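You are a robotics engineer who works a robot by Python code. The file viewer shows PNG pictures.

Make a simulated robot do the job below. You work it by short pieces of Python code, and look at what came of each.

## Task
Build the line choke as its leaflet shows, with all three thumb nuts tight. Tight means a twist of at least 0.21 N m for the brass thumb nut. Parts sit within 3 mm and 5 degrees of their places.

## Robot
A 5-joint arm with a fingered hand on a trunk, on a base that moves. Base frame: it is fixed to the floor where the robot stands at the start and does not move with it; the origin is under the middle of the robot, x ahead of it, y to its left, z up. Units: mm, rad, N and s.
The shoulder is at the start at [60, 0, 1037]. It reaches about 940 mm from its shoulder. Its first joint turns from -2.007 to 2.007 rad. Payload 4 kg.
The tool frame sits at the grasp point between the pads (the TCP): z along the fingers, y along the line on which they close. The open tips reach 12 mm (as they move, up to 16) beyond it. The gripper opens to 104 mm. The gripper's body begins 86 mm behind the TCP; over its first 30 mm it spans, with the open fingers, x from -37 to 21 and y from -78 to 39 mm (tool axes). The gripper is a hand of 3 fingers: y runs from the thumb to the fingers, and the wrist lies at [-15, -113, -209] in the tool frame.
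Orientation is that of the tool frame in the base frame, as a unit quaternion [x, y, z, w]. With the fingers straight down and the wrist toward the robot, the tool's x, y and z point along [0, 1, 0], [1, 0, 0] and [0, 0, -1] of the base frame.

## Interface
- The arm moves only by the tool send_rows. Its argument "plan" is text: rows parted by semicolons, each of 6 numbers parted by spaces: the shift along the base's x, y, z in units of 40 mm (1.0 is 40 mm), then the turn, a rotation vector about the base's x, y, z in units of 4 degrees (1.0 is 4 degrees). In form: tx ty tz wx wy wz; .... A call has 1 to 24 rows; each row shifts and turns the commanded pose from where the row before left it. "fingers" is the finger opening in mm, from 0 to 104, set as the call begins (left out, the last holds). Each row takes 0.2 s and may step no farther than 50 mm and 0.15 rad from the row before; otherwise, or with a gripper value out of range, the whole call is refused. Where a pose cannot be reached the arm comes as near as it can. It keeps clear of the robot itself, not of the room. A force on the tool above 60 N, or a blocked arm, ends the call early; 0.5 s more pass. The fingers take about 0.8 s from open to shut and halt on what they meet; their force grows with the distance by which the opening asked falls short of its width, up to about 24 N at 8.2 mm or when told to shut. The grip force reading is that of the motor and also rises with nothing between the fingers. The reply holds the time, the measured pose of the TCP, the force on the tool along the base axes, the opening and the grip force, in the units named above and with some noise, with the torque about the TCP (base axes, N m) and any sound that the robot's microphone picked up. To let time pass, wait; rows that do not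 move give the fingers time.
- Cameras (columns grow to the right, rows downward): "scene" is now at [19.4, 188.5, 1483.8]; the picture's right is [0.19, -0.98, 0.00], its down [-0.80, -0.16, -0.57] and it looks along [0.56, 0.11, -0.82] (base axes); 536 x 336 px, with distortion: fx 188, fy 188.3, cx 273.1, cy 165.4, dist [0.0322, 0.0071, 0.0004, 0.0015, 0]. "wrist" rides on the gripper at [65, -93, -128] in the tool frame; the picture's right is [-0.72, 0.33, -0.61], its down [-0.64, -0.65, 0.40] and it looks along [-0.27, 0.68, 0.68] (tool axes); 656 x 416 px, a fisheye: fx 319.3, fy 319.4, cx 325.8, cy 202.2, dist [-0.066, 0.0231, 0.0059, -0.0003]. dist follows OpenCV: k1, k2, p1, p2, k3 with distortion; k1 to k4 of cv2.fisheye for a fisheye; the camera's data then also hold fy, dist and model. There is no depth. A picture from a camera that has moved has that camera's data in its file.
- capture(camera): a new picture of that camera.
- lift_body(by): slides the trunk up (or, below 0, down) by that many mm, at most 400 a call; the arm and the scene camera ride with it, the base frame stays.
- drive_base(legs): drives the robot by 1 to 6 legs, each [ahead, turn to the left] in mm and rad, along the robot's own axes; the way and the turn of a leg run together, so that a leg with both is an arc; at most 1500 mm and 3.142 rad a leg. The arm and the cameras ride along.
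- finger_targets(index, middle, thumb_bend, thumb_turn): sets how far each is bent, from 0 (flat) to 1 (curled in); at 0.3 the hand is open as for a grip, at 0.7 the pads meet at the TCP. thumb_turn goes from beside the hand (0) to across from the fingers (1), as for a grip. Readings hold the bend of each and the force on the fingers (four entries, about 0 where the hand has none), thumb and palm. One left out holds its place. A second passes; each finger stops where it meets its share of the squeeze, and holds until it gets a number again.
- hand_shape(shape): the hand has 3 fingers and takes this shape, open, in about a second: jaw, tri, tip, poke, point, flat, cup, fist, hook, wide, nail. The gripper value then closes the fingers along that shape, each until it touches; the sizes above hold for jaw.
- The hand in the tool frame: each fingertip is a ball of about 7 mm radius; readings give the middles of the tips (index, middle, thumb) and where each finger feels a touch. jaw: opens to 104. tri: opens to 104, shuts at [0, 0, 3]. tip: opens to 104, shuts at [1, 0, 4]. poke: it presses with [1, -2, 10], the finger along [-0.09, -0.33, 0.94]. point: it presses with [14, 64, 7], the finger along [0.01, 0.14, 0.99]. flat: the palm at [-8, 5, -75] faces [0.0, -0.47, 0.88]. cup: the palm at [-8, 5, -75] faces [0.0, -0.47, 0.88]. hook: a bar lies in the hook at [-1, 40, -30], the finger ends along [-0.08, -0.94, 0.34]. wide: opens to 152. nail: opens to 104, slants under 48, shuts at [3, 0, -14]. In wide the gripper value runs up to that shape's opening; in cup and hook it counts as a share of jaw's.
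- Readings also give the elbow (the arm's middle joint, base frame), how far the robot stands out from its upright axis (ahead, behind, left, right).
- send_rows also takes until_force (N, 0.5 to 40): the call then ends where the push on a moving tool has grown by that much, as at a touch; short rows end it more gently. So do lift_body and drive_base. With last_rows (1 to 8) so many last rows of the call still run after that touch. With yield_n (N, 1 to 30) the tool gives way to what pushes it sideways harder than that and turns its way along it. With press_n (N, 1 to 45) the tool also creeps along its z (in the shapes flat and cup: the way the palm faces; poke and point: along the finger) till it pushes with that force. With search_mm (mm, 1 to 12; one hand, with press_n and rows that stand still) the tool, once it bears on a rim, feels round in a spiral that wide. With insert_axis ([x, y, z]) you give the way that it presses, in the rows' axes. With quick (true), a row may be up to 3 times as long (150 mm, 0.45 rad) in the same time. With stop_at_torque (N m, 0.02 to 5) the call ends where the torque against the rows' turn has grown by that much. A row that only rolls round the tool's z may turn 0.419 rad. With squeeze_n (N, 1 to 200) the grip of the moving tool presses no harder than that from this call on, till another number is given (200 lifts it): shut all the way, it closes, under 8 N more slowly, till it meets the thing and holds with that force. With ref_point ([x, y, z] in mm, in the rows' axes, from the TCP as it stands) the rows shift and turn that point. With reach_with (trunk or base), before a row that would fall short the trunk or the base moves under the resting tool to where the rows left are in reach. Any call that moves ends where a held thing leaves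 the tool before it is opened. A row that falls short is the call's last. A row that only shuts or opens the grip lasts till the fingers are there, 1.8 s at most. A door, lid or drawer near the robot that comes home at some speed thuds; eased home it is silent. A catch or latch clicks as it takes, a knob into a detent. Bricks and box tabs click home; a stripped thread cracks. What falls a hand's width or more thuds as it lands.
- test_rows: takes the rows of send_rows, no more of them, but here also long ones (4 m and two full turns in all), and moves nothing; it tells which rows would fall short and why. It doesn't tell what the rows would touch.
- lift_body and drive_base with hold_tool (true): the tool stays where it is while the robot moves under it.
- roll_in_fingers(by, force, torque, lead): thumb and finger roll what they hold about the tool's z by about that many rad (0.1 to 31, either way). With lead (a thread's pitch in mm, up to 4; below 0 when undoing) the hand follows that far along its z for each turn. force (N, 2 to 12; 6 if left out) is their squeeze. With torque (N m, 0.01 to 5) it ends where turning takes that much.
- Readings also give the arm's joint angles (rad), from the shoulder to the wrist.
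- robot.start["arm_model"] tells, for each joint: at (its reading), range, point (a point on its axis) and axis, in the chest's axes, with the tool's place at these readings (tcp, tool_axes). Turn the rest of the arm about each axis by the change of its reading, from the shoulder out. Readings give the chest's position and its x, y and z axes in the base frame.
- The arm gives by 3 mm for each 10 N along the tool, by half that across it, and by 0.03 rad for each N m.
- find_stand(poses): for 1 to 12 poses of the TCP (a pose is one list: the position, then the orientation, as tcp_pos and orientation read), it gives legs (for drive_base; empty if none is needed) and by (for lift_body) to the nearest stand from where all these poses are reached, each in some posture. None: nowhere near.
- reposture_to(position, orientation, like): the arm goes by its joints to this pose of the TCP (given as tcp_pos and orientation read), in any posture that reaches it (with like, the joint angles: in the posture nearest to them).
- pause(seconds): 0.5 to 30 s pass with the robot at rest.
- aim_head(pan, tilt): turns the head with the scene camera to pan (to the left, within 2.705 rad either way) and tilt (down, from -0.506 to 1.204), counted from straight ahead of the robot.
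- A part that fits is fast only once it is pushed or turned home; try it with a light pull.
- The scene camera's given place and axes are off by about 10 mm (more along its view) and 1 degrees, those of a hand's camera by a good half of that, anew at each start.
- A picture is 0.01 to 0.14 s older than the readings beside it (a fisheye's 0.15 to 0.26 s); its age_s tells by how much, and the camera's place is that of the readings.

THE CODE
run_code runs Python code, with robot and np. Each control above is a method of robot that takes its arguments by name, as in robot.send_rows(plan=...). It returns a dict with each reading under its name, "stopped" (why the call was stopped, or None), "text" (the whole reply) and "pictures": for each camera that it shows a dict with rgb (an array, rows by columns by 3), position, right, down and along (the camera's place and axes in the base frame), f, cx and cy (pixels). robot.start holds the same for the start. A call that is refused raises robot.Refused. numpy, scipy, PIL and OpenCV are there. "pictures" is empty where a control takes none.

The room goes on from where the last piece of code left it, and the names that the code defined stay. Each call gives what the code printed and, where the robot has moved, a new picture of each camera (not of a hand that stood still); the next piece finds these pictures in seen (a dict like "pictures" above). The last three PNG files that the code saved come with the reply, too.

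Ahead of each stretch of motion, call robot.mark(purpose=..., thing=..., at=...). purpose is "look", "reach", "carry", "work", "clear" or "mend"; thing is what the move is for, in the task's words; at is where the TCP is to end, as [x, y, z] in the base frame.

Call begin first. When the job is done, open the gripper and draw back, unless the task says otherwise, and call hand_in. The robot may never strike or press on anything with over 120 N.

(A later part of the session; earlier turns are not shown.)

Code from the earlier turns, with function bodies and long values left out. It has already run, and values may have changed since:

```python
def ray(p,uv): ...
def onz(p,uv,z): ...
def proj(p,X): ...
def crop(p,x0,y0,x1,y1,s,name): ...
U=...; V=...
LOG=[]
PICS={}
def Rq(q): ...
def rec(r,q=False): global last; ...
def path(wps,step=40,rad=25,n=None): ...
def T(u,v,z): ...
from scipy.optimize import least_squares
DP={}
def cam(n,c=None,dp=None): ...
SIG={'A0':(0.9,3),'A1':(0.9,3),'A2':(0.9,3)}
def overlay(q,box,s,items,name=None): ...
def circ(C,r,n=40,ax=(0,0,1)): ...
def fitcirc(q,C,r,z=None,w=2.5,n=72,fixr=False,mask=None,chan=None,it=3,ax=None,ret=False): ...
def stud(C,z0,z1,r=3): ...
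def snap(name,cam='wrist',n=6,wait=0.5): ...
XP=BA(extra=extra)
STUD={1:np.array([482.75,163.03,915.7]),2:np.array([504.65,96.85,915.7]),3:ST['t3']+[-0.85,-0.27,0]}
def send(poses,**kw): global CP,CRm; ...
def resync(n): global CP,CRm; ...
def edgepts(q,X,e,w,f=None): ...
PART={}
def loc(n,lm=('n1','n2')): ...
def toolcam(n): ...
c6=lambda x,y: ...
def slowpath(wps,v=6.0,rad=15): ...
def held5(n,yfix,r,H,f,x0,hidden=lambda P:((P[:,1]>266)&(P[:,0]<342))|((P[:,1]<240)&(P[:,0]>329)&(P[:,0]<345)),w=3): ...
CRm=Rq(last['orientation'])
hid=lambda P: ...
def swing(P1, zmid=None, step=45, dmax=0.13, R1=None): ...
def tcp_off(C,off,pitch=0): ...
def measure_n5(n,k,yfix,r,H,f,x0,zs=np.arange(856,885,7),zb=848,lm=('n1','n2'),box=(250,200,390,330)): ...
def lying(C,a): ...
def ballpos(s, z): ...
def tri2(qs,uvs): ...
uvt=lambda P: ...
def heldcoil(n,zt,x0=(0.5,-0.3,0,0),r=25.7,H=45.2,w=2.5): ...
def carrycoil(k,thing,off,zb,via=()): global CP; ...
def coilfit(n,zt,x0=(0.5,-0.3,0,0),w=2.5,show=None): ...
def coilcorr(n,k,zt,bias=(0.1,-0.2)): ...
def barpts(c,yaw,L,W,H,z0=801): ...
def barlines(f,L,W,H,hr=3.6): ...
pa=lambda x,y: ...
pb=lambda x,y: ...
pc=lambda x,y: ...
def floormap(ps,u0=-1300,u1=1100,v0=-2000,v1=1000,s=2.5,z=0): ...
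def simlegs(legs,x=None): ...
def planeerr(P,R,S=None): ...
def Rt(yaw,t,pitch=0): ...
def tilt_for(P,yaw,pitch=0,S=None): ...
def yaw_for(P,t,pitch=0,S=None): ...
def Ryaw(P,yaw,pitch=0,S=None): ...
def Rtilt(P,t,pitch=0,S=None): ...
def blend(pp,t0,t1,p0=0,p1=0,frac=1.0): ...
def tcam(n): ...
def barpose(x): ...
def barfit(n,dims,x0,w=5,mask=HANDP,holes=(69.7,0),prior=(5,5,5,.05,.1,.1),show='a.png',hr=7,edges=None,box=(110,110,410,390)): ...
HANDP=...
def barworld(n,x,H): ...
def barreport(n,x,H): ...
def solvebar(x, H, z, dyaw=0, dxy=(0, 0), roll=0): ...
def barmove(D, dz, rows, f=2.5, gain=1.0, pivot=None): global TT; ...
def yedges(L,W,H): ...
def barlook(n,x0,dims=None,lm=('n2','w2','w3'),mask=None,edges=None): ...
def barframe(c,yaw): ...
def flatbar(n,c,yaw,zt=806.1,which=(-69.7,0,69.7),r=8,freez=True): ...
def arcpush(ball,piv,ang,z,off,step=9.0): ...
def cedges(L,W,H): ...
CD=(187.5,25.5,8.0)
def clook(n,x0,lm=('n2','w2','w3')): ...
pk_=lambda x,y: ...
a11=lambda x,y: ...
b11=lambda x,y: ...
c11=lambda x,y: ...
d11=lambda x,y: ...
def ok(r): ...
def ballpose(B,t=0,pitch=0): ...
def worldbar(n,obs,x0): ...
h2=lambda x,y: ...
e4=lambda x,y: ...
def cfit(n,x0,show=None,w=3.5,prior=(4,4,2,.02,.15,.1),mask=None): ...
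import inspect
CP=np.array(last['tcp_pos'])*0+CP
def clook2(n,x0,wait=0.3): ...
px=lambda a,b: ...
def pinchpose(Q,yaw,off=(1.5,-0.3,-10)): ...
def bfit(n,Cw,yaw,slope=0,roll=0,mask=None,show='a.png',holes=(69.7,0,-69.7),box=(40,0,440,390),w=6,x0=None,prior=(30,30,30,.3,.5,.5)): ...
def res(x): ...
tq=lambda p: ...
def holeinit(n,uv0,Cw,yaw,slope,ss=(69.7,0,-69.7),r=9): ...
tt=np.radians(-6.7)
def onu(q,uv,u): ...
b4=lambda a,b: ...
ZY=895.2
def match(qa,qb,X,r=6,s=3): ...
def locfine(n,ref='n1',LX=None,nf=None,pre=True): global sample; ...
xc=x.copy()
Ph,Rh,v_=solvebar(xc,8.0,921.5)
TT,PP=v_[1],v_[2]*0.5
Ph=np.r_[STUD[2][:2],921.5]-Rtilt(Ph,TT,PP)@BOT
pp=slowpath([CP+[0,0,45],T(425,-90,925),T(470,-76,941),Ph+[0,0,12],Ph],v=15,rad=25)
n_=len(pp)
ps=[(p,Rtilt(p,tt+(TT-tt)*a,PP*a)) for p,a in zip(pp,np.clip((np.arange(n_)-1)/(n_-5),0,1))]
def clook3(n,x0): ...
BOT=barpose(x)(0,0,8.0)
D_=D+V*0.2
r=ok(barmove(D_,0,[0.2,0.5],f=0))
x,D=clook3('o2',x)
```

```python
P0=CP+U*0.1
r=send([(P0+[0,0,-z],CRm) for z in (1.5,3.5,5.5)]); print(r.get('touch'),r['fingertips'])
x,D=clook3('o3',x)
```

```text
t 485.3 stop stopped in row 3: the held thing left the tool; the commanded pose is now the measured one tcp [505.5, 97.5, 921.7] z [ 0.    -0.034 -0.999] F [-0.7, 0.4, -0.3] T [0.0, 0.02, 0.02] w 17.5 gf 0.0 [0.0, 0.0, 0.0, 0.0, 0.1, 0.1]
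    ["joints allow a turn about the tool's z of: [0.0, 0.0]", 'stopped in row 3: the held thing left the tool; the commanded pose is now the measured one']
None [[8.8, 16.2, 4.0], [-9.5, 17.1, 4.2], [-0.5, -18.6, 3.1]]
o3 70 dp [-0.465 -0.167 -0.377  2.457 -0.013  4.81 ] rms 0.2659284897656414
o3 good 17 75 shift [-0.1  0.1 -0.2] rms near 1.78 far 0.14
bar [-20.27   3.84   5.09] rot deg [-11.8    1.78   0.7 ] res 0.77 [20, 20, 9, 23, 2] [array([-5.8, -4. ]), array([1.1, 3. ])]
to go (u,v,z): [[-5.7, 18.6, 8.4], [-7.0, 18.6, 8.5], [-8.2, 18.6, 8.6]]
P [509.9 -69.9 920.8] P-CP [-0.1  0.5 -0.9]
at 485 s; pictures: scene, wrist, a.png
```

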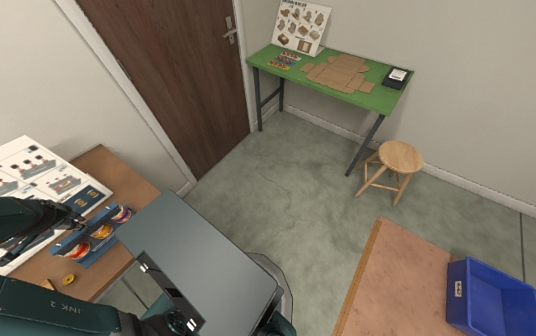

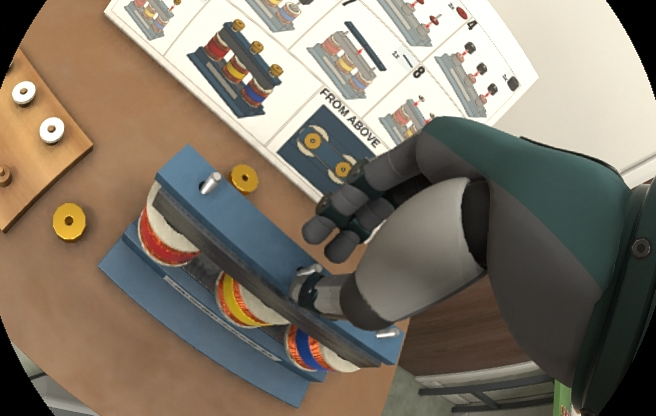

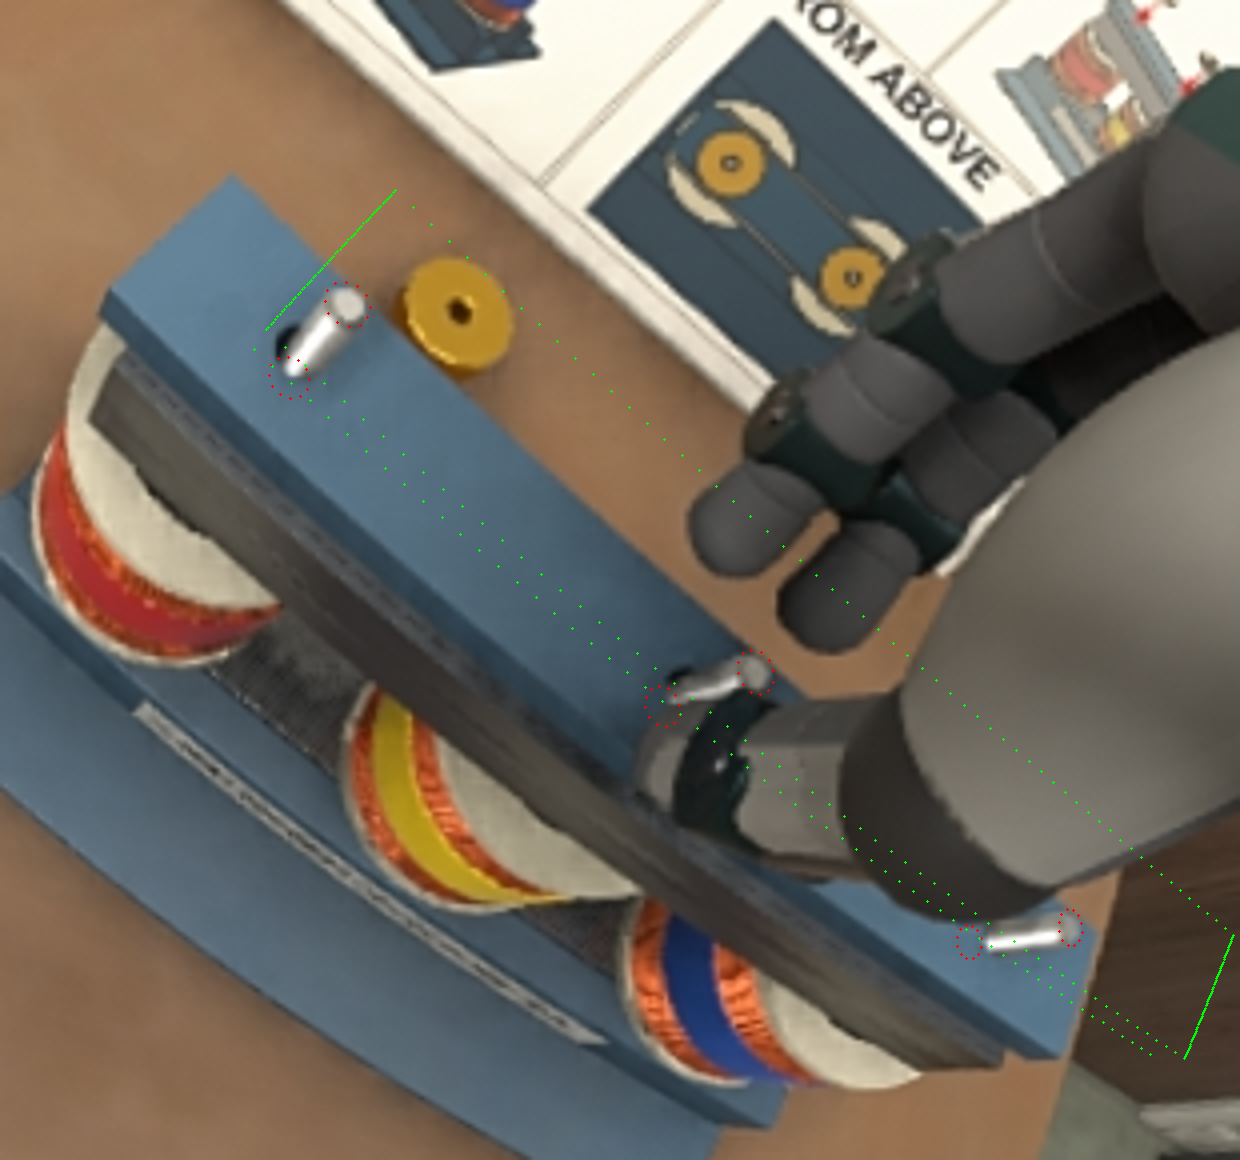

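```python
q=cam('o3'); yS=np.arctan2(*(STUD[1]-STUD[3])[1::-1])-np.pi/2
x,BW2,_,_=bfit('o3',np.r_[STUD[2][:2],902.5],yS,w=4,prior=(5,5,5,.03,.1,.1),mask=HANDP,box=(100,100,450,410),holes=())
crop(PICS['o3'],130,130,270,290,7,'b.png')
```

```text
bar [-0.7  -2.01 17.03] rot deg [-1.26  1.97  1.22] res 0.09 [62, 62, 12, 65, 12] []
[[507.7, 22.5, 900.2], [507.8, -71.2, 899.9], [508.0, -164.9, 899.5]] yaw 0.08 slope 0.22 roll 0.8
at 485 s; pictures: a.png, b.png
```

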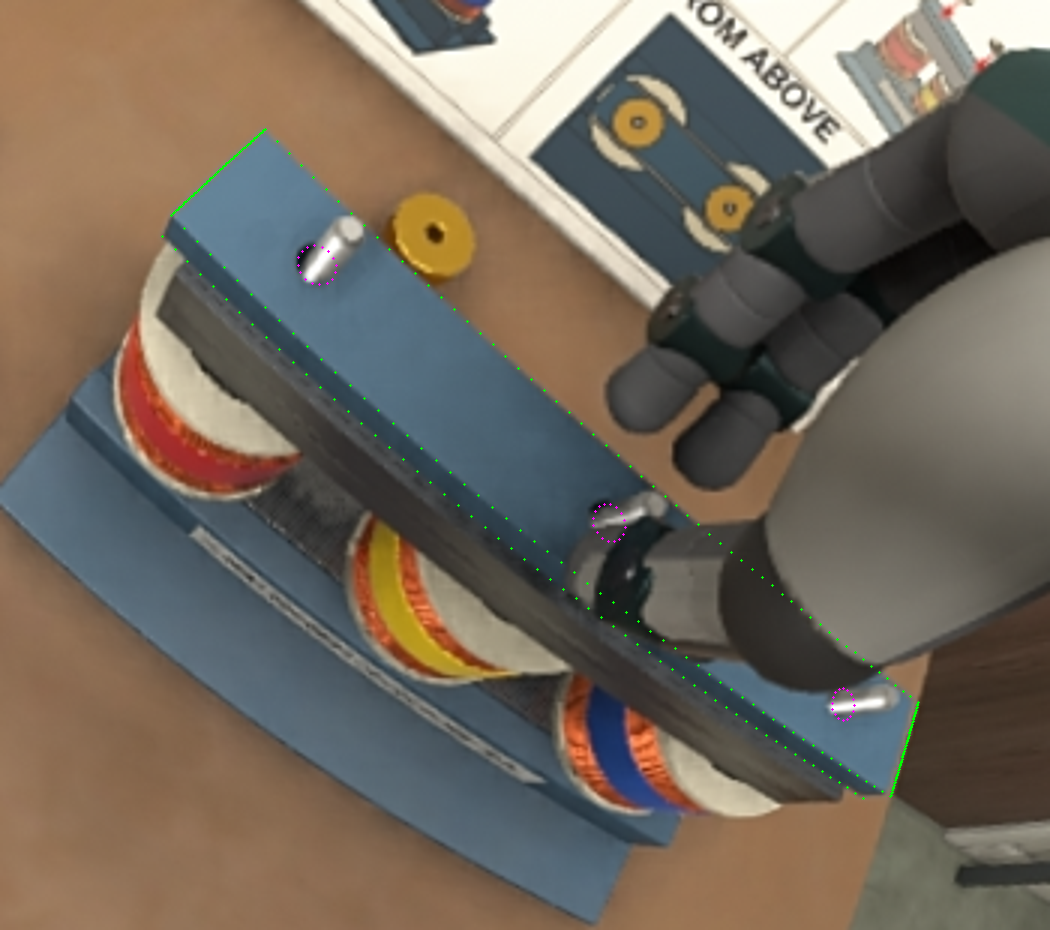

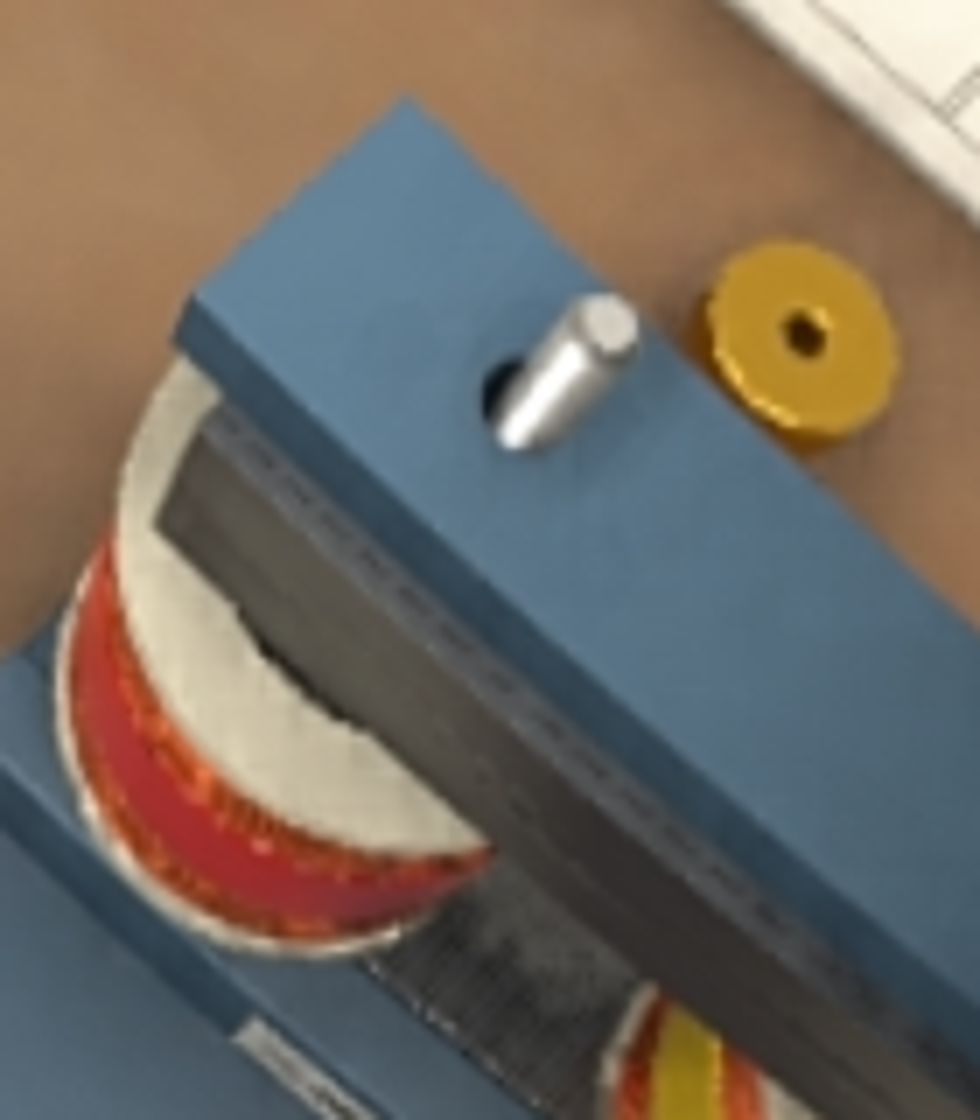

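```python
for i in list(range(66,82))+list(range(109,123)):
    l=LOG[i]; print(i,l['time_s'],uvt(np.array(l['tcp_pos'])),np.round(Rq(l['orientation'])[:,2],2),l.get('shape'),'w',l['width'],'gf',l['gripper_force'],'Fz',l['ft_force'][2],l['fingertips'][0],l['fingertips'][2],l.get('touch'),(l['stopped'] or '')[:30])
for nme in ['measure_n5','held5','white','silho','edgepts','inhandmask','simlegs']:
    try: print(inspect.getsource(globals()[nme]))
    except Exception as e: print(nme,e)
print({k:uvt(v) for k,v in PART.items() if k[0] in 'wn'},{k:uvt(v) for k,v in XP.items() if k[0]!='L'})
```

```text
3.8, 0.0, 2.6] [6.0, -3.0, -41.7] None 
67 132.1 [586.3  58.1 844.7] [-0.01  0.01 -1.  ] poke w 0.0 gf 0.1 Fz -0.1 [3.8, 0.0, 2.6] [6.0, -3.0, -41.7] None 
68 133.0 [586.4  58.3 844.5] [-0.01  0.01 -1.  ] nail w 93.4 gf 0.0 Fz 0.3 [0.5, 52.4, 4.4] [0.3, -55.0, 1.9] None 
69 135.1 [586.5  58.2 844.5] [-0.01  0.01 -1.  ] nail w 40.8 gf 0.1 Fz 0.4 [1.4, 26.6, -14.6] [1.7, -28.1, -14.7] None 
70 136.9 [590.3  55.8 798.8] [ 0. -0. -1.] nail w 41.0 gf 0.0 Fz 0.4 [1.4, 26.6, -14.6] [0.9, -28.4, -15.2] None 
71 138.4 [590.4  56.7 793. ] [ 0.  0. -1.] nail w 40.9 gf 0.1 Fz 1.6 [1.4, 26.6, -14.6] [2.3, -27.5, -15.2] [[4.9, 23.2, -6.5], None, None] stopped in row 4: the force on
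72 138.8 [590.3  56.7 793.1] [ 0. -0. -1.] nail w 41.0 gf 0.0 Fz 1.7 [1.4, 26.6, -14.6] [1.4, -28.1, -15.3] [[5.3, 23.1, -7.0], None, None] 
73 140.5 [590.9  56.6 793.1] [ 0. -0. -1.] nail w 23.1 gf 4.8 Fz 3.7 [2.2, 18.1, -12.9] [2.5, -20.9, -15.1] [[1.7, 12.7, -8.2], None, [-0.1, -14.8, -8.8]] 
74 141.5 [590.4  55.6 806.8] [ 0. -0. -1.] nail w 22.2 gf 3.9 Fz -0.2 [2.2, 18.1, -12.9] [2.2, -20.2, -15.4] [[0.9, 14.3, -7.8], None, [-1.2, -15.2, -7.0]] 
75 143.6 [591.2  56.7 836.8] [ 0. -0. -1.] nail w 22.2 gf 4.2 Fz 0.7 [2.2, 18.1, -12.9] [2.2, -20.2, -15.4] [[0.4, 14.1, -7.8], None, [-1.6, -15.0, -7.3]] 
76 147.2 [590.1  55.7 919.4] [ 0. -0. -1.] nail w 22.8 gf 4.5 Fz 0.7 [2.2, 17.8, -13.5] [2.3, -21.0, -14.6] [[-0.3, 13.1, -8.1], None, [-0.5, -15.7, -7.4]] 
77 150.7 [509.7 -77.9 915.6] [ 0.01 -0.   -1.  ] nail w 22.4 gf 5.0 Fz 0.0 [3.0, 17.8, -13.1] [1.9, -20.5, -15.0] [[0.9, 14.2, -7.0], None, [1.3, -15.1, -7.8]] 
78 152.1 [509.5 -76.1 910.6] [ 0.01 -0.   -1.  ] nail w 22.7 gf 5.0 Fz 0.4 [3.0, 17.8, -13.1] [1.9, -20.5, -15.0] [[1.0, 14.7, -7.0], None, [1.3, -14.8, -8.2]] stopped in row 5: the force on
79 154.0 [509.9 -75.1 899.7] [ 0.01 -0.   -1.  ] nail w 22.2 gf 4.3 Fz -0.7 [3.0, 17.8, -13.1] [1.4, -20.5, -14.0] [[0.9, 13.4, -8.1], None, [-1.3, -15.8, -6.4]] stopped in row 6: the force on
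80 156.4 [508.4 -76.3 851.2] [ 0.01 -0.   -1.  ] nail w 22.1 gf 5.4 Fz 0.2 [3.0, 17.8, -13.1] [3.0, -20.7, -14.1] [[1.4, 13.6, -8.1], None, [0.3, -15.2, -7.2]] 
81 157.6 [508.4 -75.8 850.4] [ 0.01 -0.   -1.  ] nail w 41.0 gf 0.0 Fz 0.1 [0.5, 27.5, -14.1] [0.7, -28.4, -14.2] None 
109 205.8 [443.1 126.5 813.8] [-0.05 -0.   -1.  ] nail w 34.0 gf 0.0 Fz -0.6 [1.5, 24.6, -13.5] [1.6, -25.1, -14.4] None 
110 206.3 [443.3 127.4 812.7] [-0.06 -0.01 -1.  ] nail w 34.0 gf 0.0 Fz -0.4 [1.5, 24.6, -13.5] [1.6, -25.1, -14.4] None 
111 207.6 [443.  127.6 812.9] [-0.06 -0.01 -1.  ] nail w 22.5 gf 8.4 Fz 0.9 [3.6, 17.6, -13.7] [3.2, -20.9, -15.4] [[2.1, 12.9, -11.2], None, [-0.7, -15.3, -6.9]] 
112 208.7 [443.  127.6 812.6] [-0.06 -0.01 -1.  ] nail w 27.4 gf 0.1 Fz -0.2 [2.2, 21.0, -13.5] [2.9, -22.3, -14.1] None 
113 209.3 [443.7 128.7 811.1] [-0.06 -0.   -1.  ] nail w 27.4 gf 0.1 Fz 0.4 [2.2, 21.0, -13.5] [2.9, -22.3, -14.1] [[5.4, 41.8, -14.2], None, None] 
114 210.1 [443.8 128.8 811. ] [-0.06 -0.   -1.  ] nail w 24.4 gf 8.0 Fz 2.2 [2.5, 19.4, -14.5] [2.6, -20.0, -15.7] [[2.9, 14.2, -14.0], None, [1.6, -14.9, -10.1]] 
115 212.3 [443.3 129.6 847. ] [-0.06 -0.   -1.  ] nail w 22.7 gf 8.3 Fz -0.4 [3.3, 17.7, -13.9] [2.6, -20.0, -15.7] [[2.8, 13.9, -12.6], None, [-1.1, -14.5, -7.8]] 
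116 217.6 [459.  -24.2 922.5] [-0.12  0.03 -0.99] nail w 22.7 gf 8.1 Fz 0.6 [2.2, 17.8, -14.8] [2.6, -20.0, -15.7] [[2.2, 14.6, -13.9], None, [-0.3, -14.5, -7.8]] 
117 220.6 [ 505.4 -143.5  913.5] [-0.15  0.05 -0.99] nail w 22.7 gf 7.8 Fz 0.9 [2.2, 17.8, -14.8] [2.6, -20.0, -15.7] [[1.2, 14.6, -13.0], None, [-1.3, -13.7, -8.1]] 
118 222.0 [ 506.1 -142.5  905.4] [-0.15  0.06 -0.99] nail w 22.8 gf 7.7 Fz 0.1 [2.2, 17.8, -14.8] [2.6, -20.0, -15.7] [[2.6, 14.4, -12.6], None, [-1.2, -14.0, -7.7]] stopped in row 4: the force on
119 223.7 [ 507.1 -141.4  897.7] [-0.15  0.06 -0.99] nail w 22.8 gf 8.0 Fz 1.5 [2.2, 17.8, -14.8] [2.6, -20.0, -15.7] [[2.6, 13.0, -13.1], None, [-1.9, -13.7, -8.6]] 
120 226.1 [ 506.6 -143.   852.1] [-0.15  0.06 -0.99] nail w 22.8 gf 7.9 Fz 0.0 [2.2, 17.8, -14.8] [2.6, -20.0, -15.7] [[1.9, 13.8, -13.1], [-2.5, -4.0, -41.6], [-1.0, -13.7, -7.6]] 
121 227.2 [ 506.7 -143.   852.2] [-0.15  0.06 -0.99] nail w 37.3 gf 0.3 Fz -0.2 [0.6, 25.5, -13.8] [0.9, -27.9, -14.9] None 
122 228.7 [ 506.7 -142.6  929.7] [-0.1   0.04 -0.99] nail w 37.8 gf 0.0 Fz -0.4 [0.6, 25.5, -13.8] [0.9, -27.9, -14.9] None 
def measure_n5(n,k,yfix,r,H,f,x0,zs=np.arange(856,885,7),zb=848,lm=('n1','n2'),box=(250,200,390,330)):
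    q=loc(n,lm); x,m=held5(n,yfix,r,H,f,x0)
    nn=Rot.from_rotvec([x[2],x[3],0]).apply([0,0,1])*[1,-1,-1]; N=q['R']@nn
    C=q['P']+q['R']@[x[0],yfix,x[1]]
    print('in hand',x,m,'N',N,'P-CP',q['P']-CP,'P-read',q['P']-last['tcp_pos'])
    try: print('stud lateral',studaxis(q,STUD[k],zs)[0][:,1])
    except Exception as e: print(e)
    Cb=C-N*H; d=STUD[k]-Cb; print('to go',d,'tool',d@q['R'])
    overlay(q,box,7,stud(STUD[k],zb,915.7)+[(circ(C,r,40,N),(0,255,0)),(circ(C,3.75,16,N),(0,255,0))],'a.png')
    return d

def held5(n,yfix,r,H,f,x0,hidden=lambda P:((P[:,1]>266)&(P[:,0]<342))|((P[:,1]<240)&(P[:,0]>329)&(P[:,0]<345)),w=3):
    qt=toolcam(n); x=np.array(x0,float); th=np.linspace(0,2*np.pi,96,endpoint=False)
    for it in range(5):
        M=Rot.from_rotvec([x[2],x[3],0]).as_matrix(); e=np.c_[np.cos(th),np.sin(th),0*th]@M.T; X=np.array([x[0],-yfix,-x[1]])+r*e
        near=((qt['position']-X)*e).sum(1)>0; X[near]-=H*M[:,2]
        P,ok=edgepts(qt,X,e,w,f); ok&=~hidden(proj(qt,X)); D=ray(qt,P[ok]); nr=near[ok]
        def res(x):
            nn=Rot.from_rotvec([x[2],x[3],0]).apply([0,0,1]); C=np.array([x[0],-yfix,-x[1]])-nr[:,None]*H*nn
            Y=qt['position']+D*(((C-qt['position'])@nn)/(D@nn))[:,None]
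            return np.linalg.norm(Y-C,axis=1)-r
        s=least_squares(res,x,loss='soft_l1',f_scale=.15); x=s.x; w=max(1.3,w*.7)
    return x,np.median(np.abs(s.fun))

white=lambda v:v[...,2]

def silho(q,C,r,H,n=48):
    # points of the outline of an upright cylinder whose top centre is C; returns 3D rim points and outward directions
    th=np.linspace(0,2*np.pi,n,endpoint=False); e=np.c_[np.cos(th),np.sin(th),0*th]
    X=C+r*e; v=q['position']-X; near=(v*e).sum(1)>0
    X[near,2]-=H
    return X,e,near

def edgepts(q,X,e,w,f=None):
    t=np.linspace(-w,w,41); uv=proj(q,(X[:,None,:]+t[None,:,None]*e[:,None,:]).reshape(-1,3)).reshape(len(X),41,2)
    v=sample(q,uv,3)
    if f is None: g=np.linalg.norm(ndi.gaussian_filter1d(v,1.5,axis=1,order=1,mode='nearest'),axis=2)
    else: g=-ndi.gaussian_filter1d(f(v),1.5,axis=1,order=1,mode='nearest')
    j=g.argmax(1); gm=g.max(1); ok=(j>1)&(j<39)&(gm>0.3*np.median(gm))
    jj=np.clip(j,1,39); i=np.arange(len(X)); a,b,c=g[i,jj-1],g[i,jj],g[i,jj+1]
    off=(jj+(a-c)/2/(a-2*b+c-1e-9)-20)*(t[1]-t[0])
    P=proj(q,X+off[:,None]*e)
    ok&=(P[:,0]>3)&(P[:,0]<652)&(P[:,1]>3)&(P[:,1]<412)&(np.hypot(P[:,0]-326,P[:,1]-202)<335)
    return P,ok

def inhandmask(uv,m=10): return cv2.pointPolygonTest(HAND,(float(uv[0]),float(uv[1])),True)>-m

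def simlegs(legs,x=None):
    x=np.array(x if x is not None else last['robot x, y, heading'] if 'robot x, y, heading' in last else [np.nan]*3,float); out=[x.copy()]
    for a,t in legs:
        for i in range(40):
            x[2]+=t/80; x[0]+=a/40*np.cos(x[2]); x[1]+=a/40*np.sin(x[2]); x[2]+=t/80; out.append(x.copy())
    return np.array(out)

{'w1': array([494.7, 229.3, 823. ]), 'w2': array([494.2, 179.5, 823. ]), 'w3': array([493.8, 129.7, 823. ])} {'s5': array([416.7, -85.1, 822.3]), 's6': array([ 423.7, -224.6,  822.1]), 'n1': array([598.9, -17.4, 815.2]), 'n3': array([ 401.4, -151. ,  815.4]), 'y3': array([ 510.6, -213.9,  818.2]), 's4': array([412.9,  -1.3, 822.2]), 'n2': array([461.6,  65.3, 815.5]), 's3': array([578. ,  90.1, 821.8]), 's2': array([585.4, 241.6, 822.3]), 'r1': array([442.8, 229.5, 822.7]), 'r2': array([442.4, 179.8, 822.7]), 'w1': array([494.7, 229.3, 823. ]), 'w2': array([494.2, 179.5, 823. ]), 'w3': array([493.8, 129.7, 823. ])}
at 485 s; pictures: none, as the robot has not moved
```

```python
resync('o3')
W1=PART['w1'].copy()
def wpose(C,off=(2,-0.7,-11.3),t=0.0,pitch=0.0):
    P=C.copy()
    for _ in range(3): R=Rtilt(P,t,pitch); P=C-R@np.array(off)
    return P,R
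Pw,Rw=wpose(W1); print(uvt(Pw))
robot.mark(purpose='reach',thing='white washer',at=Pw.round().tolist())
pp=path([CP+[0,0,24],T(500,50,945),T(495,180,885),Pw+[0,0,36]],step=38,rad=30)
pp=[CP+[0,0,6]]+pp
print([uvt(p).tolist() for p in pp])
r=ok(send(blend(pp,TT,0,PP,0),fingers=40))
r=rec(robot.hand_shape(shape='nail'))
SIG['p0']=(1.5,4.0); q=loc('p0',('w1','w2','w3','n2')); print(uvt(q['P']))
overlay(q,(180,170,420,400),5,[(circ(PART[k],10.75,40),(0,255,0)) for k in ('w1','w2','w3')],'a.png')
```

```text
Traceback (most recent call last):
  File "code147", line 12, in Rtilt
    def Rtilt(P,t,pitch=0,S=None): return Rt(yaw_for(P,t,pitch,S),t,pitch)
                                             ~~~~~~~^^^^^^^^^^^^^
  File "code147", line 10, in yaw_for
    a=az(P,S); return brentq(lambda y:planeerr(P,Rt(y,t,pitch),S),a-1.0,a+1.0)
                      ~~~~~~^^^^^^^^^^^^^^^^^^^^^^^^^^^^^^^^^^^^^^^^^^^^^^^^^^
  File "code147", line 10, in <lambda>
    a=az(P,S); return brentq(lambda y:planeerr(P,Rt(y,t,pitch),S),a-1.0,a+1.0)
                                      ~~~~~~~~^^^^^^^^^^^^^^^^^^^
  File "code147", line 5, in planeerr
    W=np.array(P)+R@WT-S; a=R@AT
      ~~~~~~~~~~~^~~~~
ValueError: operands could not be broadcast together with shapes (5,) (3,)
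at 485 s; pictures: none, as the robot has not moved
```

```python
print(PART['w1'],PART['w2'],PART['w3'])
W1=XP['w1'].copy()
Pw,Rw=wpose(W1); print(uvt(Pw))
robot.mark(purpose='reach',thing='white washer',at=Pw.round().tolist())
pp=path([CP+[0,0,24],T(500,50,945),T(495,180,885),Pw+[0,0,36]],step=38,rad=30)
print([uvt(p).tolist() for p in pp])
assert pp[1][2]>934
r=ok(send(blend(pp,TT,0,PP,0),fingers=40))
r=rec(robot.hand_shape(shape='nail'))
SIG['p0']=(1.5,4.0); q=loc('p0',('w1','w2','w3','n2')); print(uvt(q['P']))
overlay(q,(180,170,420,400),5,[(circ(XP[k],10.75,40),(0,255,0)) for k in ('w1','w2','w3')],'a.png')
```

```text
[394.568 376.365 823.     10.899   0.4  ] [410.153 329.003 823.001  10.9     0.4  ] [425.761 281.713 823.     10.9     0.4  ]
[496.3 228.  811.7]
[[509.7, -67.8, 938.3], [506.9, -33.6, 944.9], [504.0, 2.1, 944.9], [501.1, 37.8, 943.8], [499.2, 72.3, 934.6], [497.9, 104.8, 919.7], [496.6, 137.3, 904.7], [495.6, 169.6, 889.0], [495.6, 199.6, 869.6], [496.1, 218.5, 855.0], [496.3, 228.0, 847.7]]
t 487.8 stop None tcp [396.6, 374.8, 847.4] z [-0.004 -0.    -1.   ] F [-0.3, 0.3, -0.3] T [-0.02, -0.02, 0.0] w 38.5 gf 0.0 [0.1, 0.0, 0.0, 0.0, 0.1, 0.0]
    ["joints allow a turn about the tool's z of: [0.0, 0.0]"]
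t 488.7 stop None tcp [396.5, 375.0, 847.6] z [-0.004  0.001 -1.   ] F [0.4, 0.3, -0.1] T [0.0, 0.04, -0.02] w 95.3 gf 0.0 [0.0, 0.1, 0.0, 0.1, 0.1, 0.1]
p0 6 dp [ 0.364 -0.549  0.663 -0.205 -0.883 -0.014] rms 0.15353329809426602
[496.7 227.7 848.2]
at 490 s; pictures: scene, wrist, a.png
```

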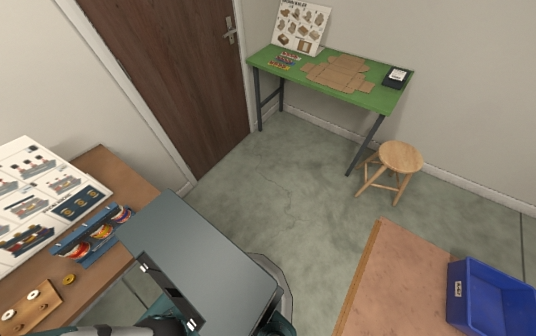

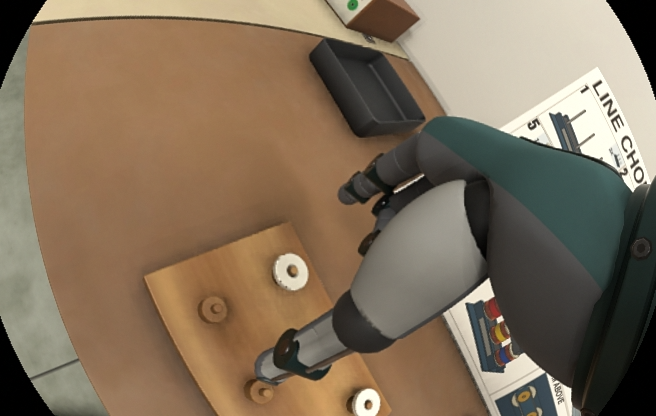

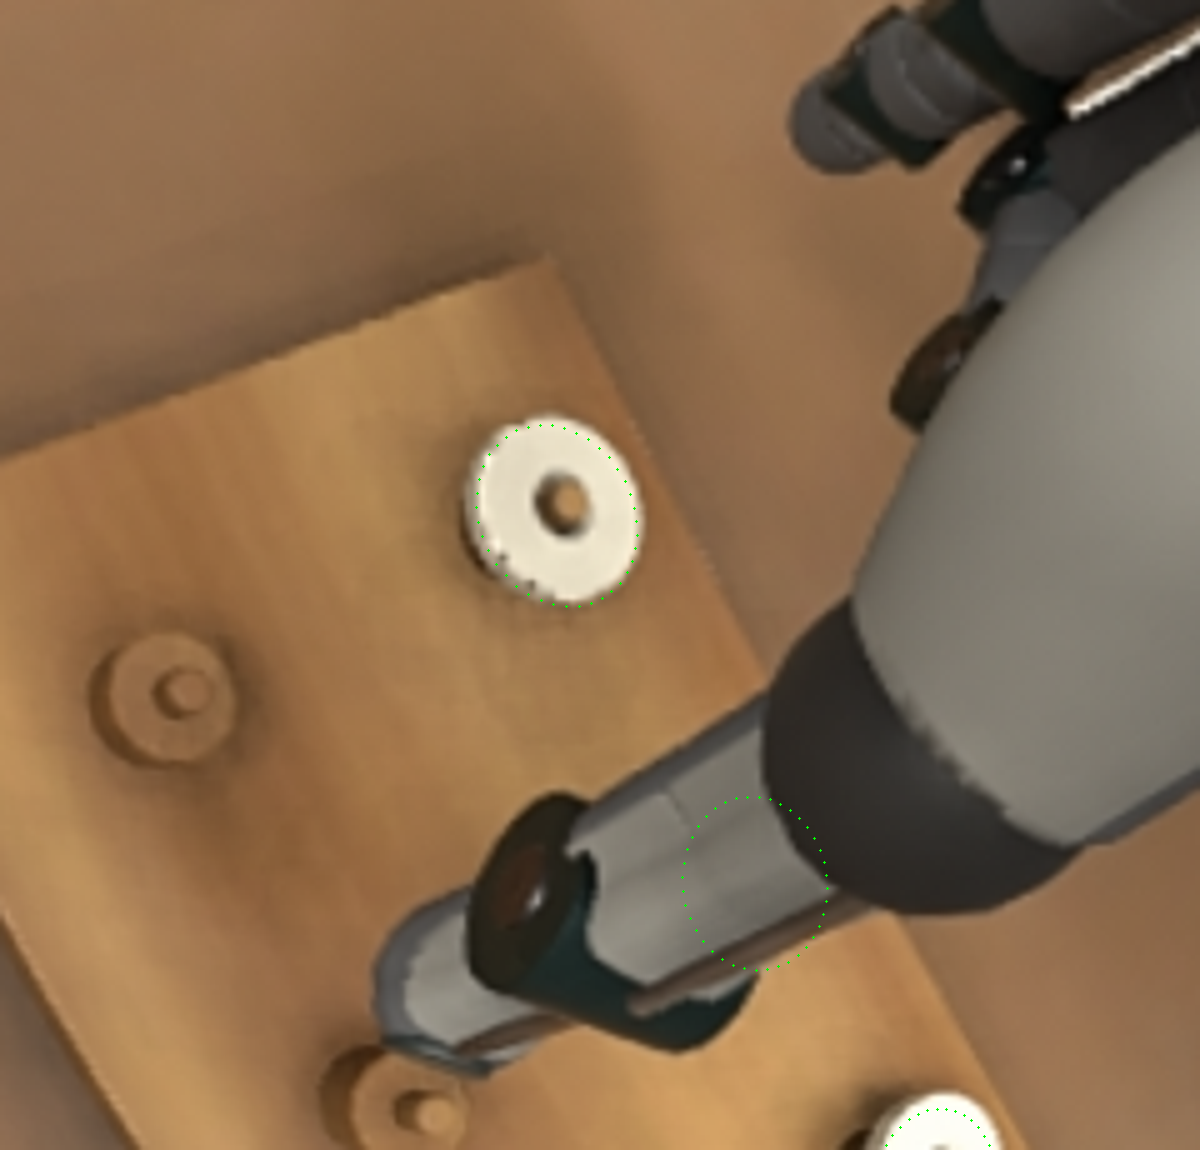

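```python
resync('p0'); P0=CP.copy()
r=ok(send([(np.r_[(P0+(Pw-P0)*a)[:2],Pw[2]+z],Rw) for a,z in ((.3,36),(.6,34.5),(.9,31),(1,25),(1,18),(1,12),(1,9))],fingers=31))
SIG['p1']=(1.5,4.0); q=loc('p1',('w1','w3')); print(uvt(q['P']),r['fingertips'])
overlay(q,(270,210,370,310),10,[(circ(XP[k],10.75,40),(0,255,0)) for k in ('w1',)]+[(circ(XP['w1']-[0,0,3],10.75,40),(255,0,0))],'a.png')
```

```text
t 493.4 stop None tcp [395.9, 374.7, 821.1] z [ 0.002 -0.005 -1.   ] F [-0.7, 0.4, -0.1] T [0.01, 0.03, -0.03] w 33.1 gf 6.8 [0.0, 0.0, 0.0, 0.0, 0.0, 0.0]
    ["joints allow a turn about the tool's z of: [0.0, 0.0]"]
p1 1 dp [-0.046  0.056 -0.213  0.29   0.36   0.032] rms 0.03928276264468307
[495.5 227.6 820.1] [[1.7, 21.9, -14.2], [-8.4, -3.6, -46.9], [1.9, -25.3, -15.3]]
at 493 s; pictures: scene, wrist, a.png
```

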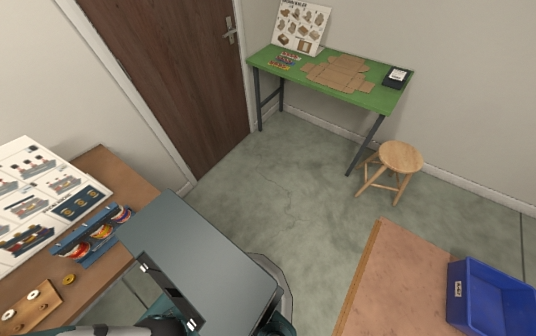

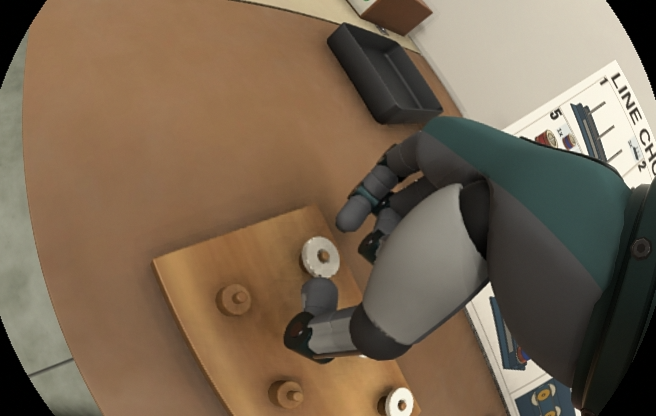

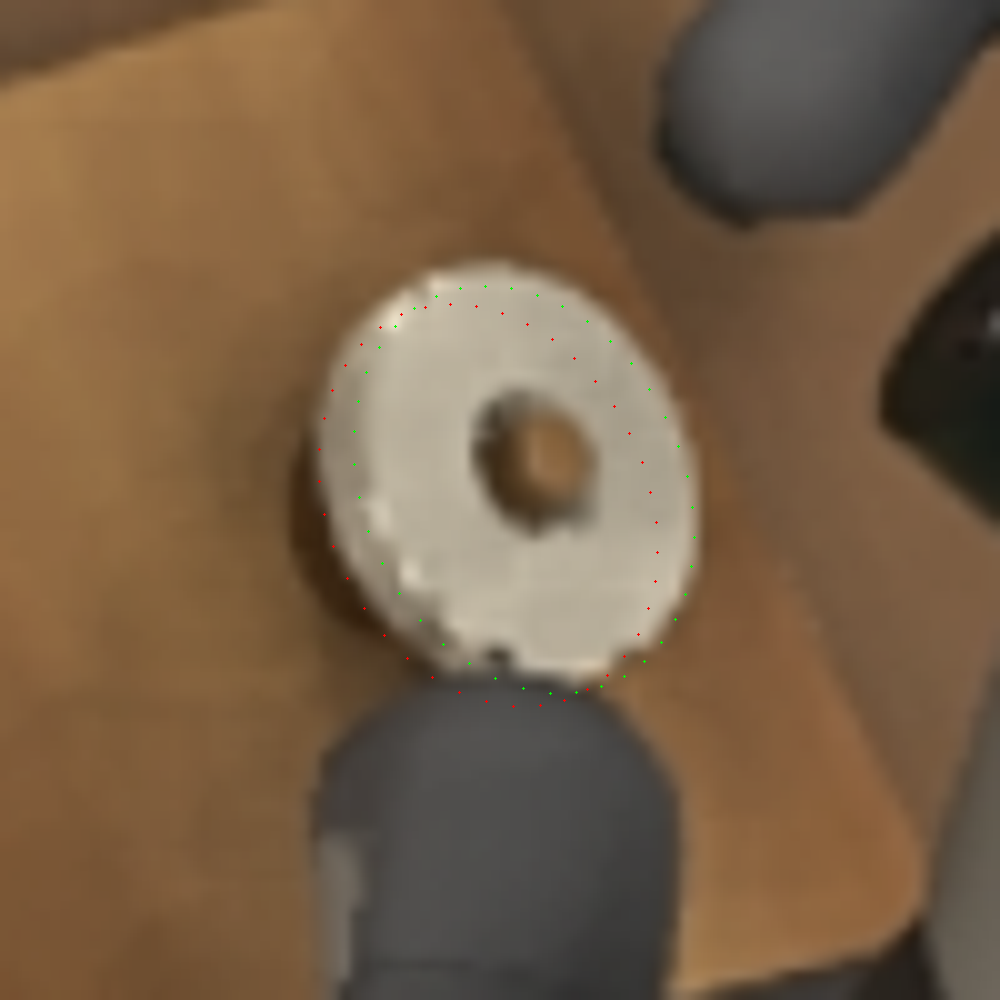

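```python
def wfit(n,x0,r=None,H=None,prior=(5,5,5),hide=None,w=2.5,show=None,tilt=(0,0),freetilt=False,hole=True):
    # washer outline in the tool frame; x = top centre (tool), r, H, tilt
    qt=tcam(n); up=cam(n)['R'].T@np.array([0,0,1.]); x=np.r_[x0[:3],r or 10.9,H or 3.5,tilt]; xi=x.copy(); th=np.linspace(0,2*np.pi,120,endpoint=False)
    def frame(x):
        N=up+np.r_[x[5:7],0]; N/=np.linalg.norm(N); a=np.cross([0,1,0],N); a/=np.linalg.norm(a); return N,np.cos(th)[:,None]*a+np.sin(th)[:,None]*np.cross(N,a)
    g=qt['rgb'].astype(float)
    for it in range(5):
        N,e=frame(x); X=x[:3]+x[3]*e; near=((qt['position']-X)*e).sum(1)>0; X[near]-=x[4]*N
        P,ok_=edgepts(qt,X,e,w,lambda v:v[...,2]*.6+v[...,1]*.4)
        if hide is not None: ok_&=~hide(proj(qt,X))
        Dr=ray(qt,P[ok_]); nr=near[ok_]
        def res(x):
            N,_=frame(x); C=x[:3]-nr[:,None]*x[4]*N; Y=qt['position']+Dr*(((C-qt['position'])@N)/(Dr@N))[:,None]
            return np.r_[np.linalg.norm(Y-C,axis=1)-x[3],(x[:3]-xi[:3])/np.array(prior)*.3,(x[3]-xi[3])*(30 if r else .01),(x[4]-xi[4])*(30 if H else .01),(x[5:7]-xi[5:7])*(2 if freetilt else 300)]
        s=least_squares(res,x,loss='soft_l1',f_scale=.12); x=s.x; w=max(1.2,w*.7)
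    N,e=frame(x); print(n,'washer',np.round(x[:5],2),'tilt',np.round(np.degrees(x[5:]),1),'res %.2f'%np.median(np.abs(s.fun)),ok_.sum())
    if show:
        c=proj(qt,x[:3]).round().astype(int); overlay(qt,(c[0]-45,c[1]-45,c[0]+45,c[1]+45),10,[(x[:3]+x[3]*e[::2],(0,255,0)),(x[:3]+x[3]*e[::2]-x[4]*N,(255,0,0)),(x[:3]+3.6*e[::6],(255,0,255))],show)
    return x,N
DP['p0']=np.zeros(6); DP['p1']=np.zeros(6)
for n,hd in (('p0',None),('p1',lambda P:P[:,1]>274)):
    q=cam(n); x0=q['R'].T@(XP['w1']-q['P'])
    for zf in (-1,0,1):
        x,N=wfit(n,x0+[0,0,zf],prior=(5,5,.01),hide=hd,show='a.png'); print('   world',uvt(q['P']+q['R']@x[:3]))
```

```text
p0 washer [ 3.03 -0.66 23.58 10.68  0.55] tilt [0. 0.] res 0.12 120
   world [494.4 230.7 824. ]
p0 washer [ 2.64 -0.06 24.58 10.75  0.56] tilt [0. 0.] res 0.12 120
   world [495.1 230.6 823. ]
p0 washer [ 2.24  0.54 25.58 10.83  0.54] tilt [0. 0.] res 0.12 120
   world [495.8 230.6 822. ]
p1 washer [ 2.48  0.75 -3.66 10.75  3.38] tilt [0. 0.] res 0.07 98
   world [494.9 230.1 824. ]
p1 washer [ 1.99  1.5  -2.66 10.84  3.41] tilt [0. 0.] res 0.07 98
   world [495.8 230.1 823. ]
p1 washer [ 1.5   2.25 -1.66 10.93  3.43] tilt [0. 0.] res 0.07 98
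   world [496.7 230.  822. ]
at 493 s; pictures: a.png
```

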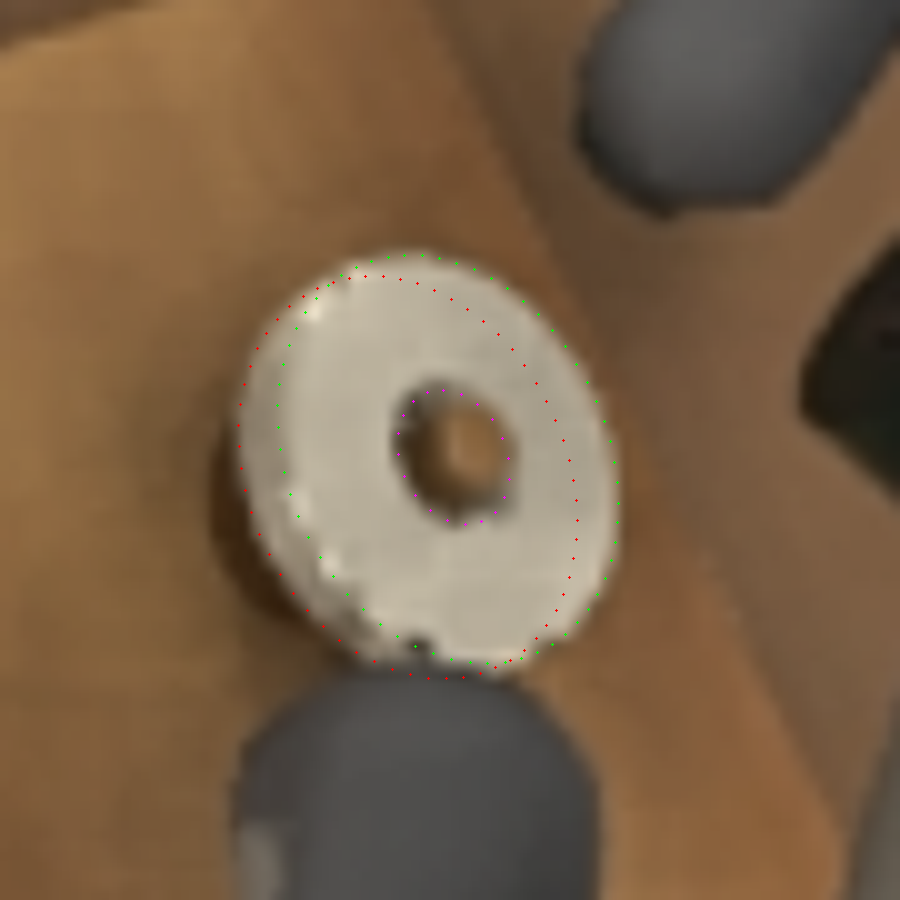

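```python
q=cam('p1'); xw=np.array([2.2,1.1,-3.2]); d=q['R']@(xw-np.array([2.0,-0.7,-11.5])); print(uvt(d))
P0=CP.copy()
r=ok(send([(P0+d*np.array([a,a,b]),CRm) for a,b in ((.7,.3),(1,.7),(1,1))])); print(r.get('touch'),r['fingertips'])
snap('p2'); DP['p2']=np.zeros(6); q=cam('p2')
hidN=lambda P:((P[:,1]>268)&(P[:,0]<345))|((P[:,1]<238)&(P[:,0]>333))
for zf in (-1,0,1):
    x,N=wfit('p2',np.array([2,-0.7,-11.5+zf]),prior=(5,5,.01),hide=lambda P:(P[:,1]>274)&(P[:,0]<340),show='a.png'); print('   world',uvt(q['P']+q['R']@x[:3]))
```

```text
[ 1.5  1.  -8.3]
t 494.6 stop None tcp [396.0, 377.2, 811.5] z [ 0.001 -0.003 -1.   ] F [-0.3, -0.1, -0.2] T [-0.01, -0.04, 0.04] w 32.0 gf 0.0 [0.0, 0.1, 0.0, 0.1, 0.0, 0.1]
    ["joints allow a turn about the tool's z of: [0.0, 0.0]"]
None [[2.2, 23.5, -14.4], [-8.4, -3.6, -46.9], [2.4, -22.3, -15.3]]
p2 washer [  1.5   -2.55 -12.5   10.54   3.71] tilt [0. 0.] res 0.11 100
   world [493.6 229.9 824.1]
p2 washer [  0.96  -1.76 -11.5   10.63   3.74] tilt [0. 0.] res 0.11 100
   world [494.5 229.9 823.1]
p2 washer [  0.42  -0.98 -10.5   10.73   3.77] tilt [0. 0.] res 0.11 100
   world [495.5 229.8 822.1]
at 495 s; pictures: scene, wrist, a.png
```

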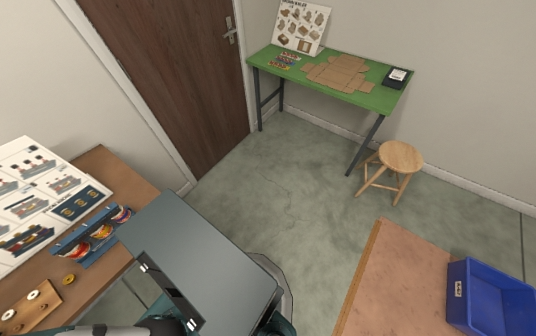

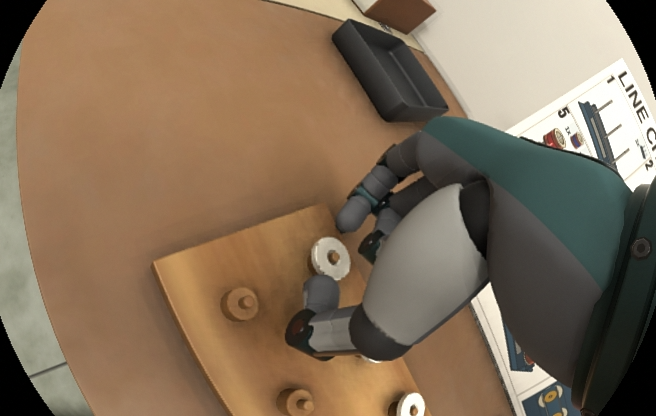

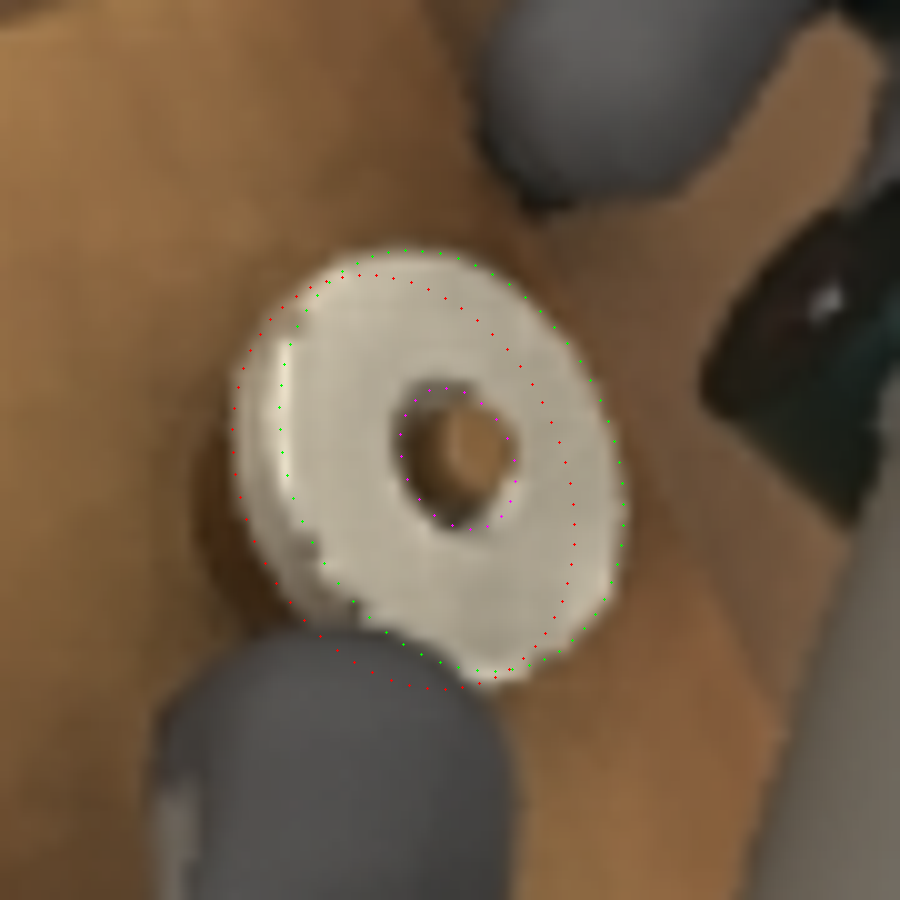

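```python
q=cam('p2')
for z in (821,823,825):
    a,_,_=fitcirc(q,onz(q,[330.5,258.5],z),10.75,w=1.5,fixr=True,mask=lambda th:np.cos(th-np.radians(18.78+0))>-0.2)
    b,_,_=fitcirc(q,onz(q,[411.5,407],z),10.75,w=1.5,fixr=True,mask=lambda th:np.cos(th-np.radians(18.78+60))>-0.1)
    c,r1_,_=fitcirc(q,onz(q,[242,302],z-3.5),7,w=1.5); d_,r2_,_=fitcirc(q,onz(q,[298,401],z-3.5),7,w=1.5)
    print(z,uvt(a),uvt(b),uvt(c),uvt(d_),round(r1_,2),round(r2_,2),[round(np.linalg.norm((i-j)[:2]),2) for i,j in ((a,b),(c,d_),(a,c))])
overlay(q,(200,220,440,416),5,[],'a.png')
```

```text
821 [496.6 229.7 821. ] [496.2 129.5 821. ] [443.5 230.4 817.5] [443.  180.2 817.5] 6.78 6.72 [np.float64(100.25), np.float64(50.22), np.float64(53.06)]
823 [494.5 229.9 823. ] [494.3 131.1 823. ] [442.6 230.5 819.5] [442.1 181.2 819.5] 6.66 6.59 [np.float64(98.74), np.float64(49.34), np.float64(51.85)]
825 [492.3 230.  825. ] [489.7 135.3 825. ] [441.7 230.7 821.5] [441.2 182.2 821.5] 6.55 6.47 [np.float64(94.77), np.float64(48.48), np.float64(50.67)]
at 495 s; pictures: a.png
```

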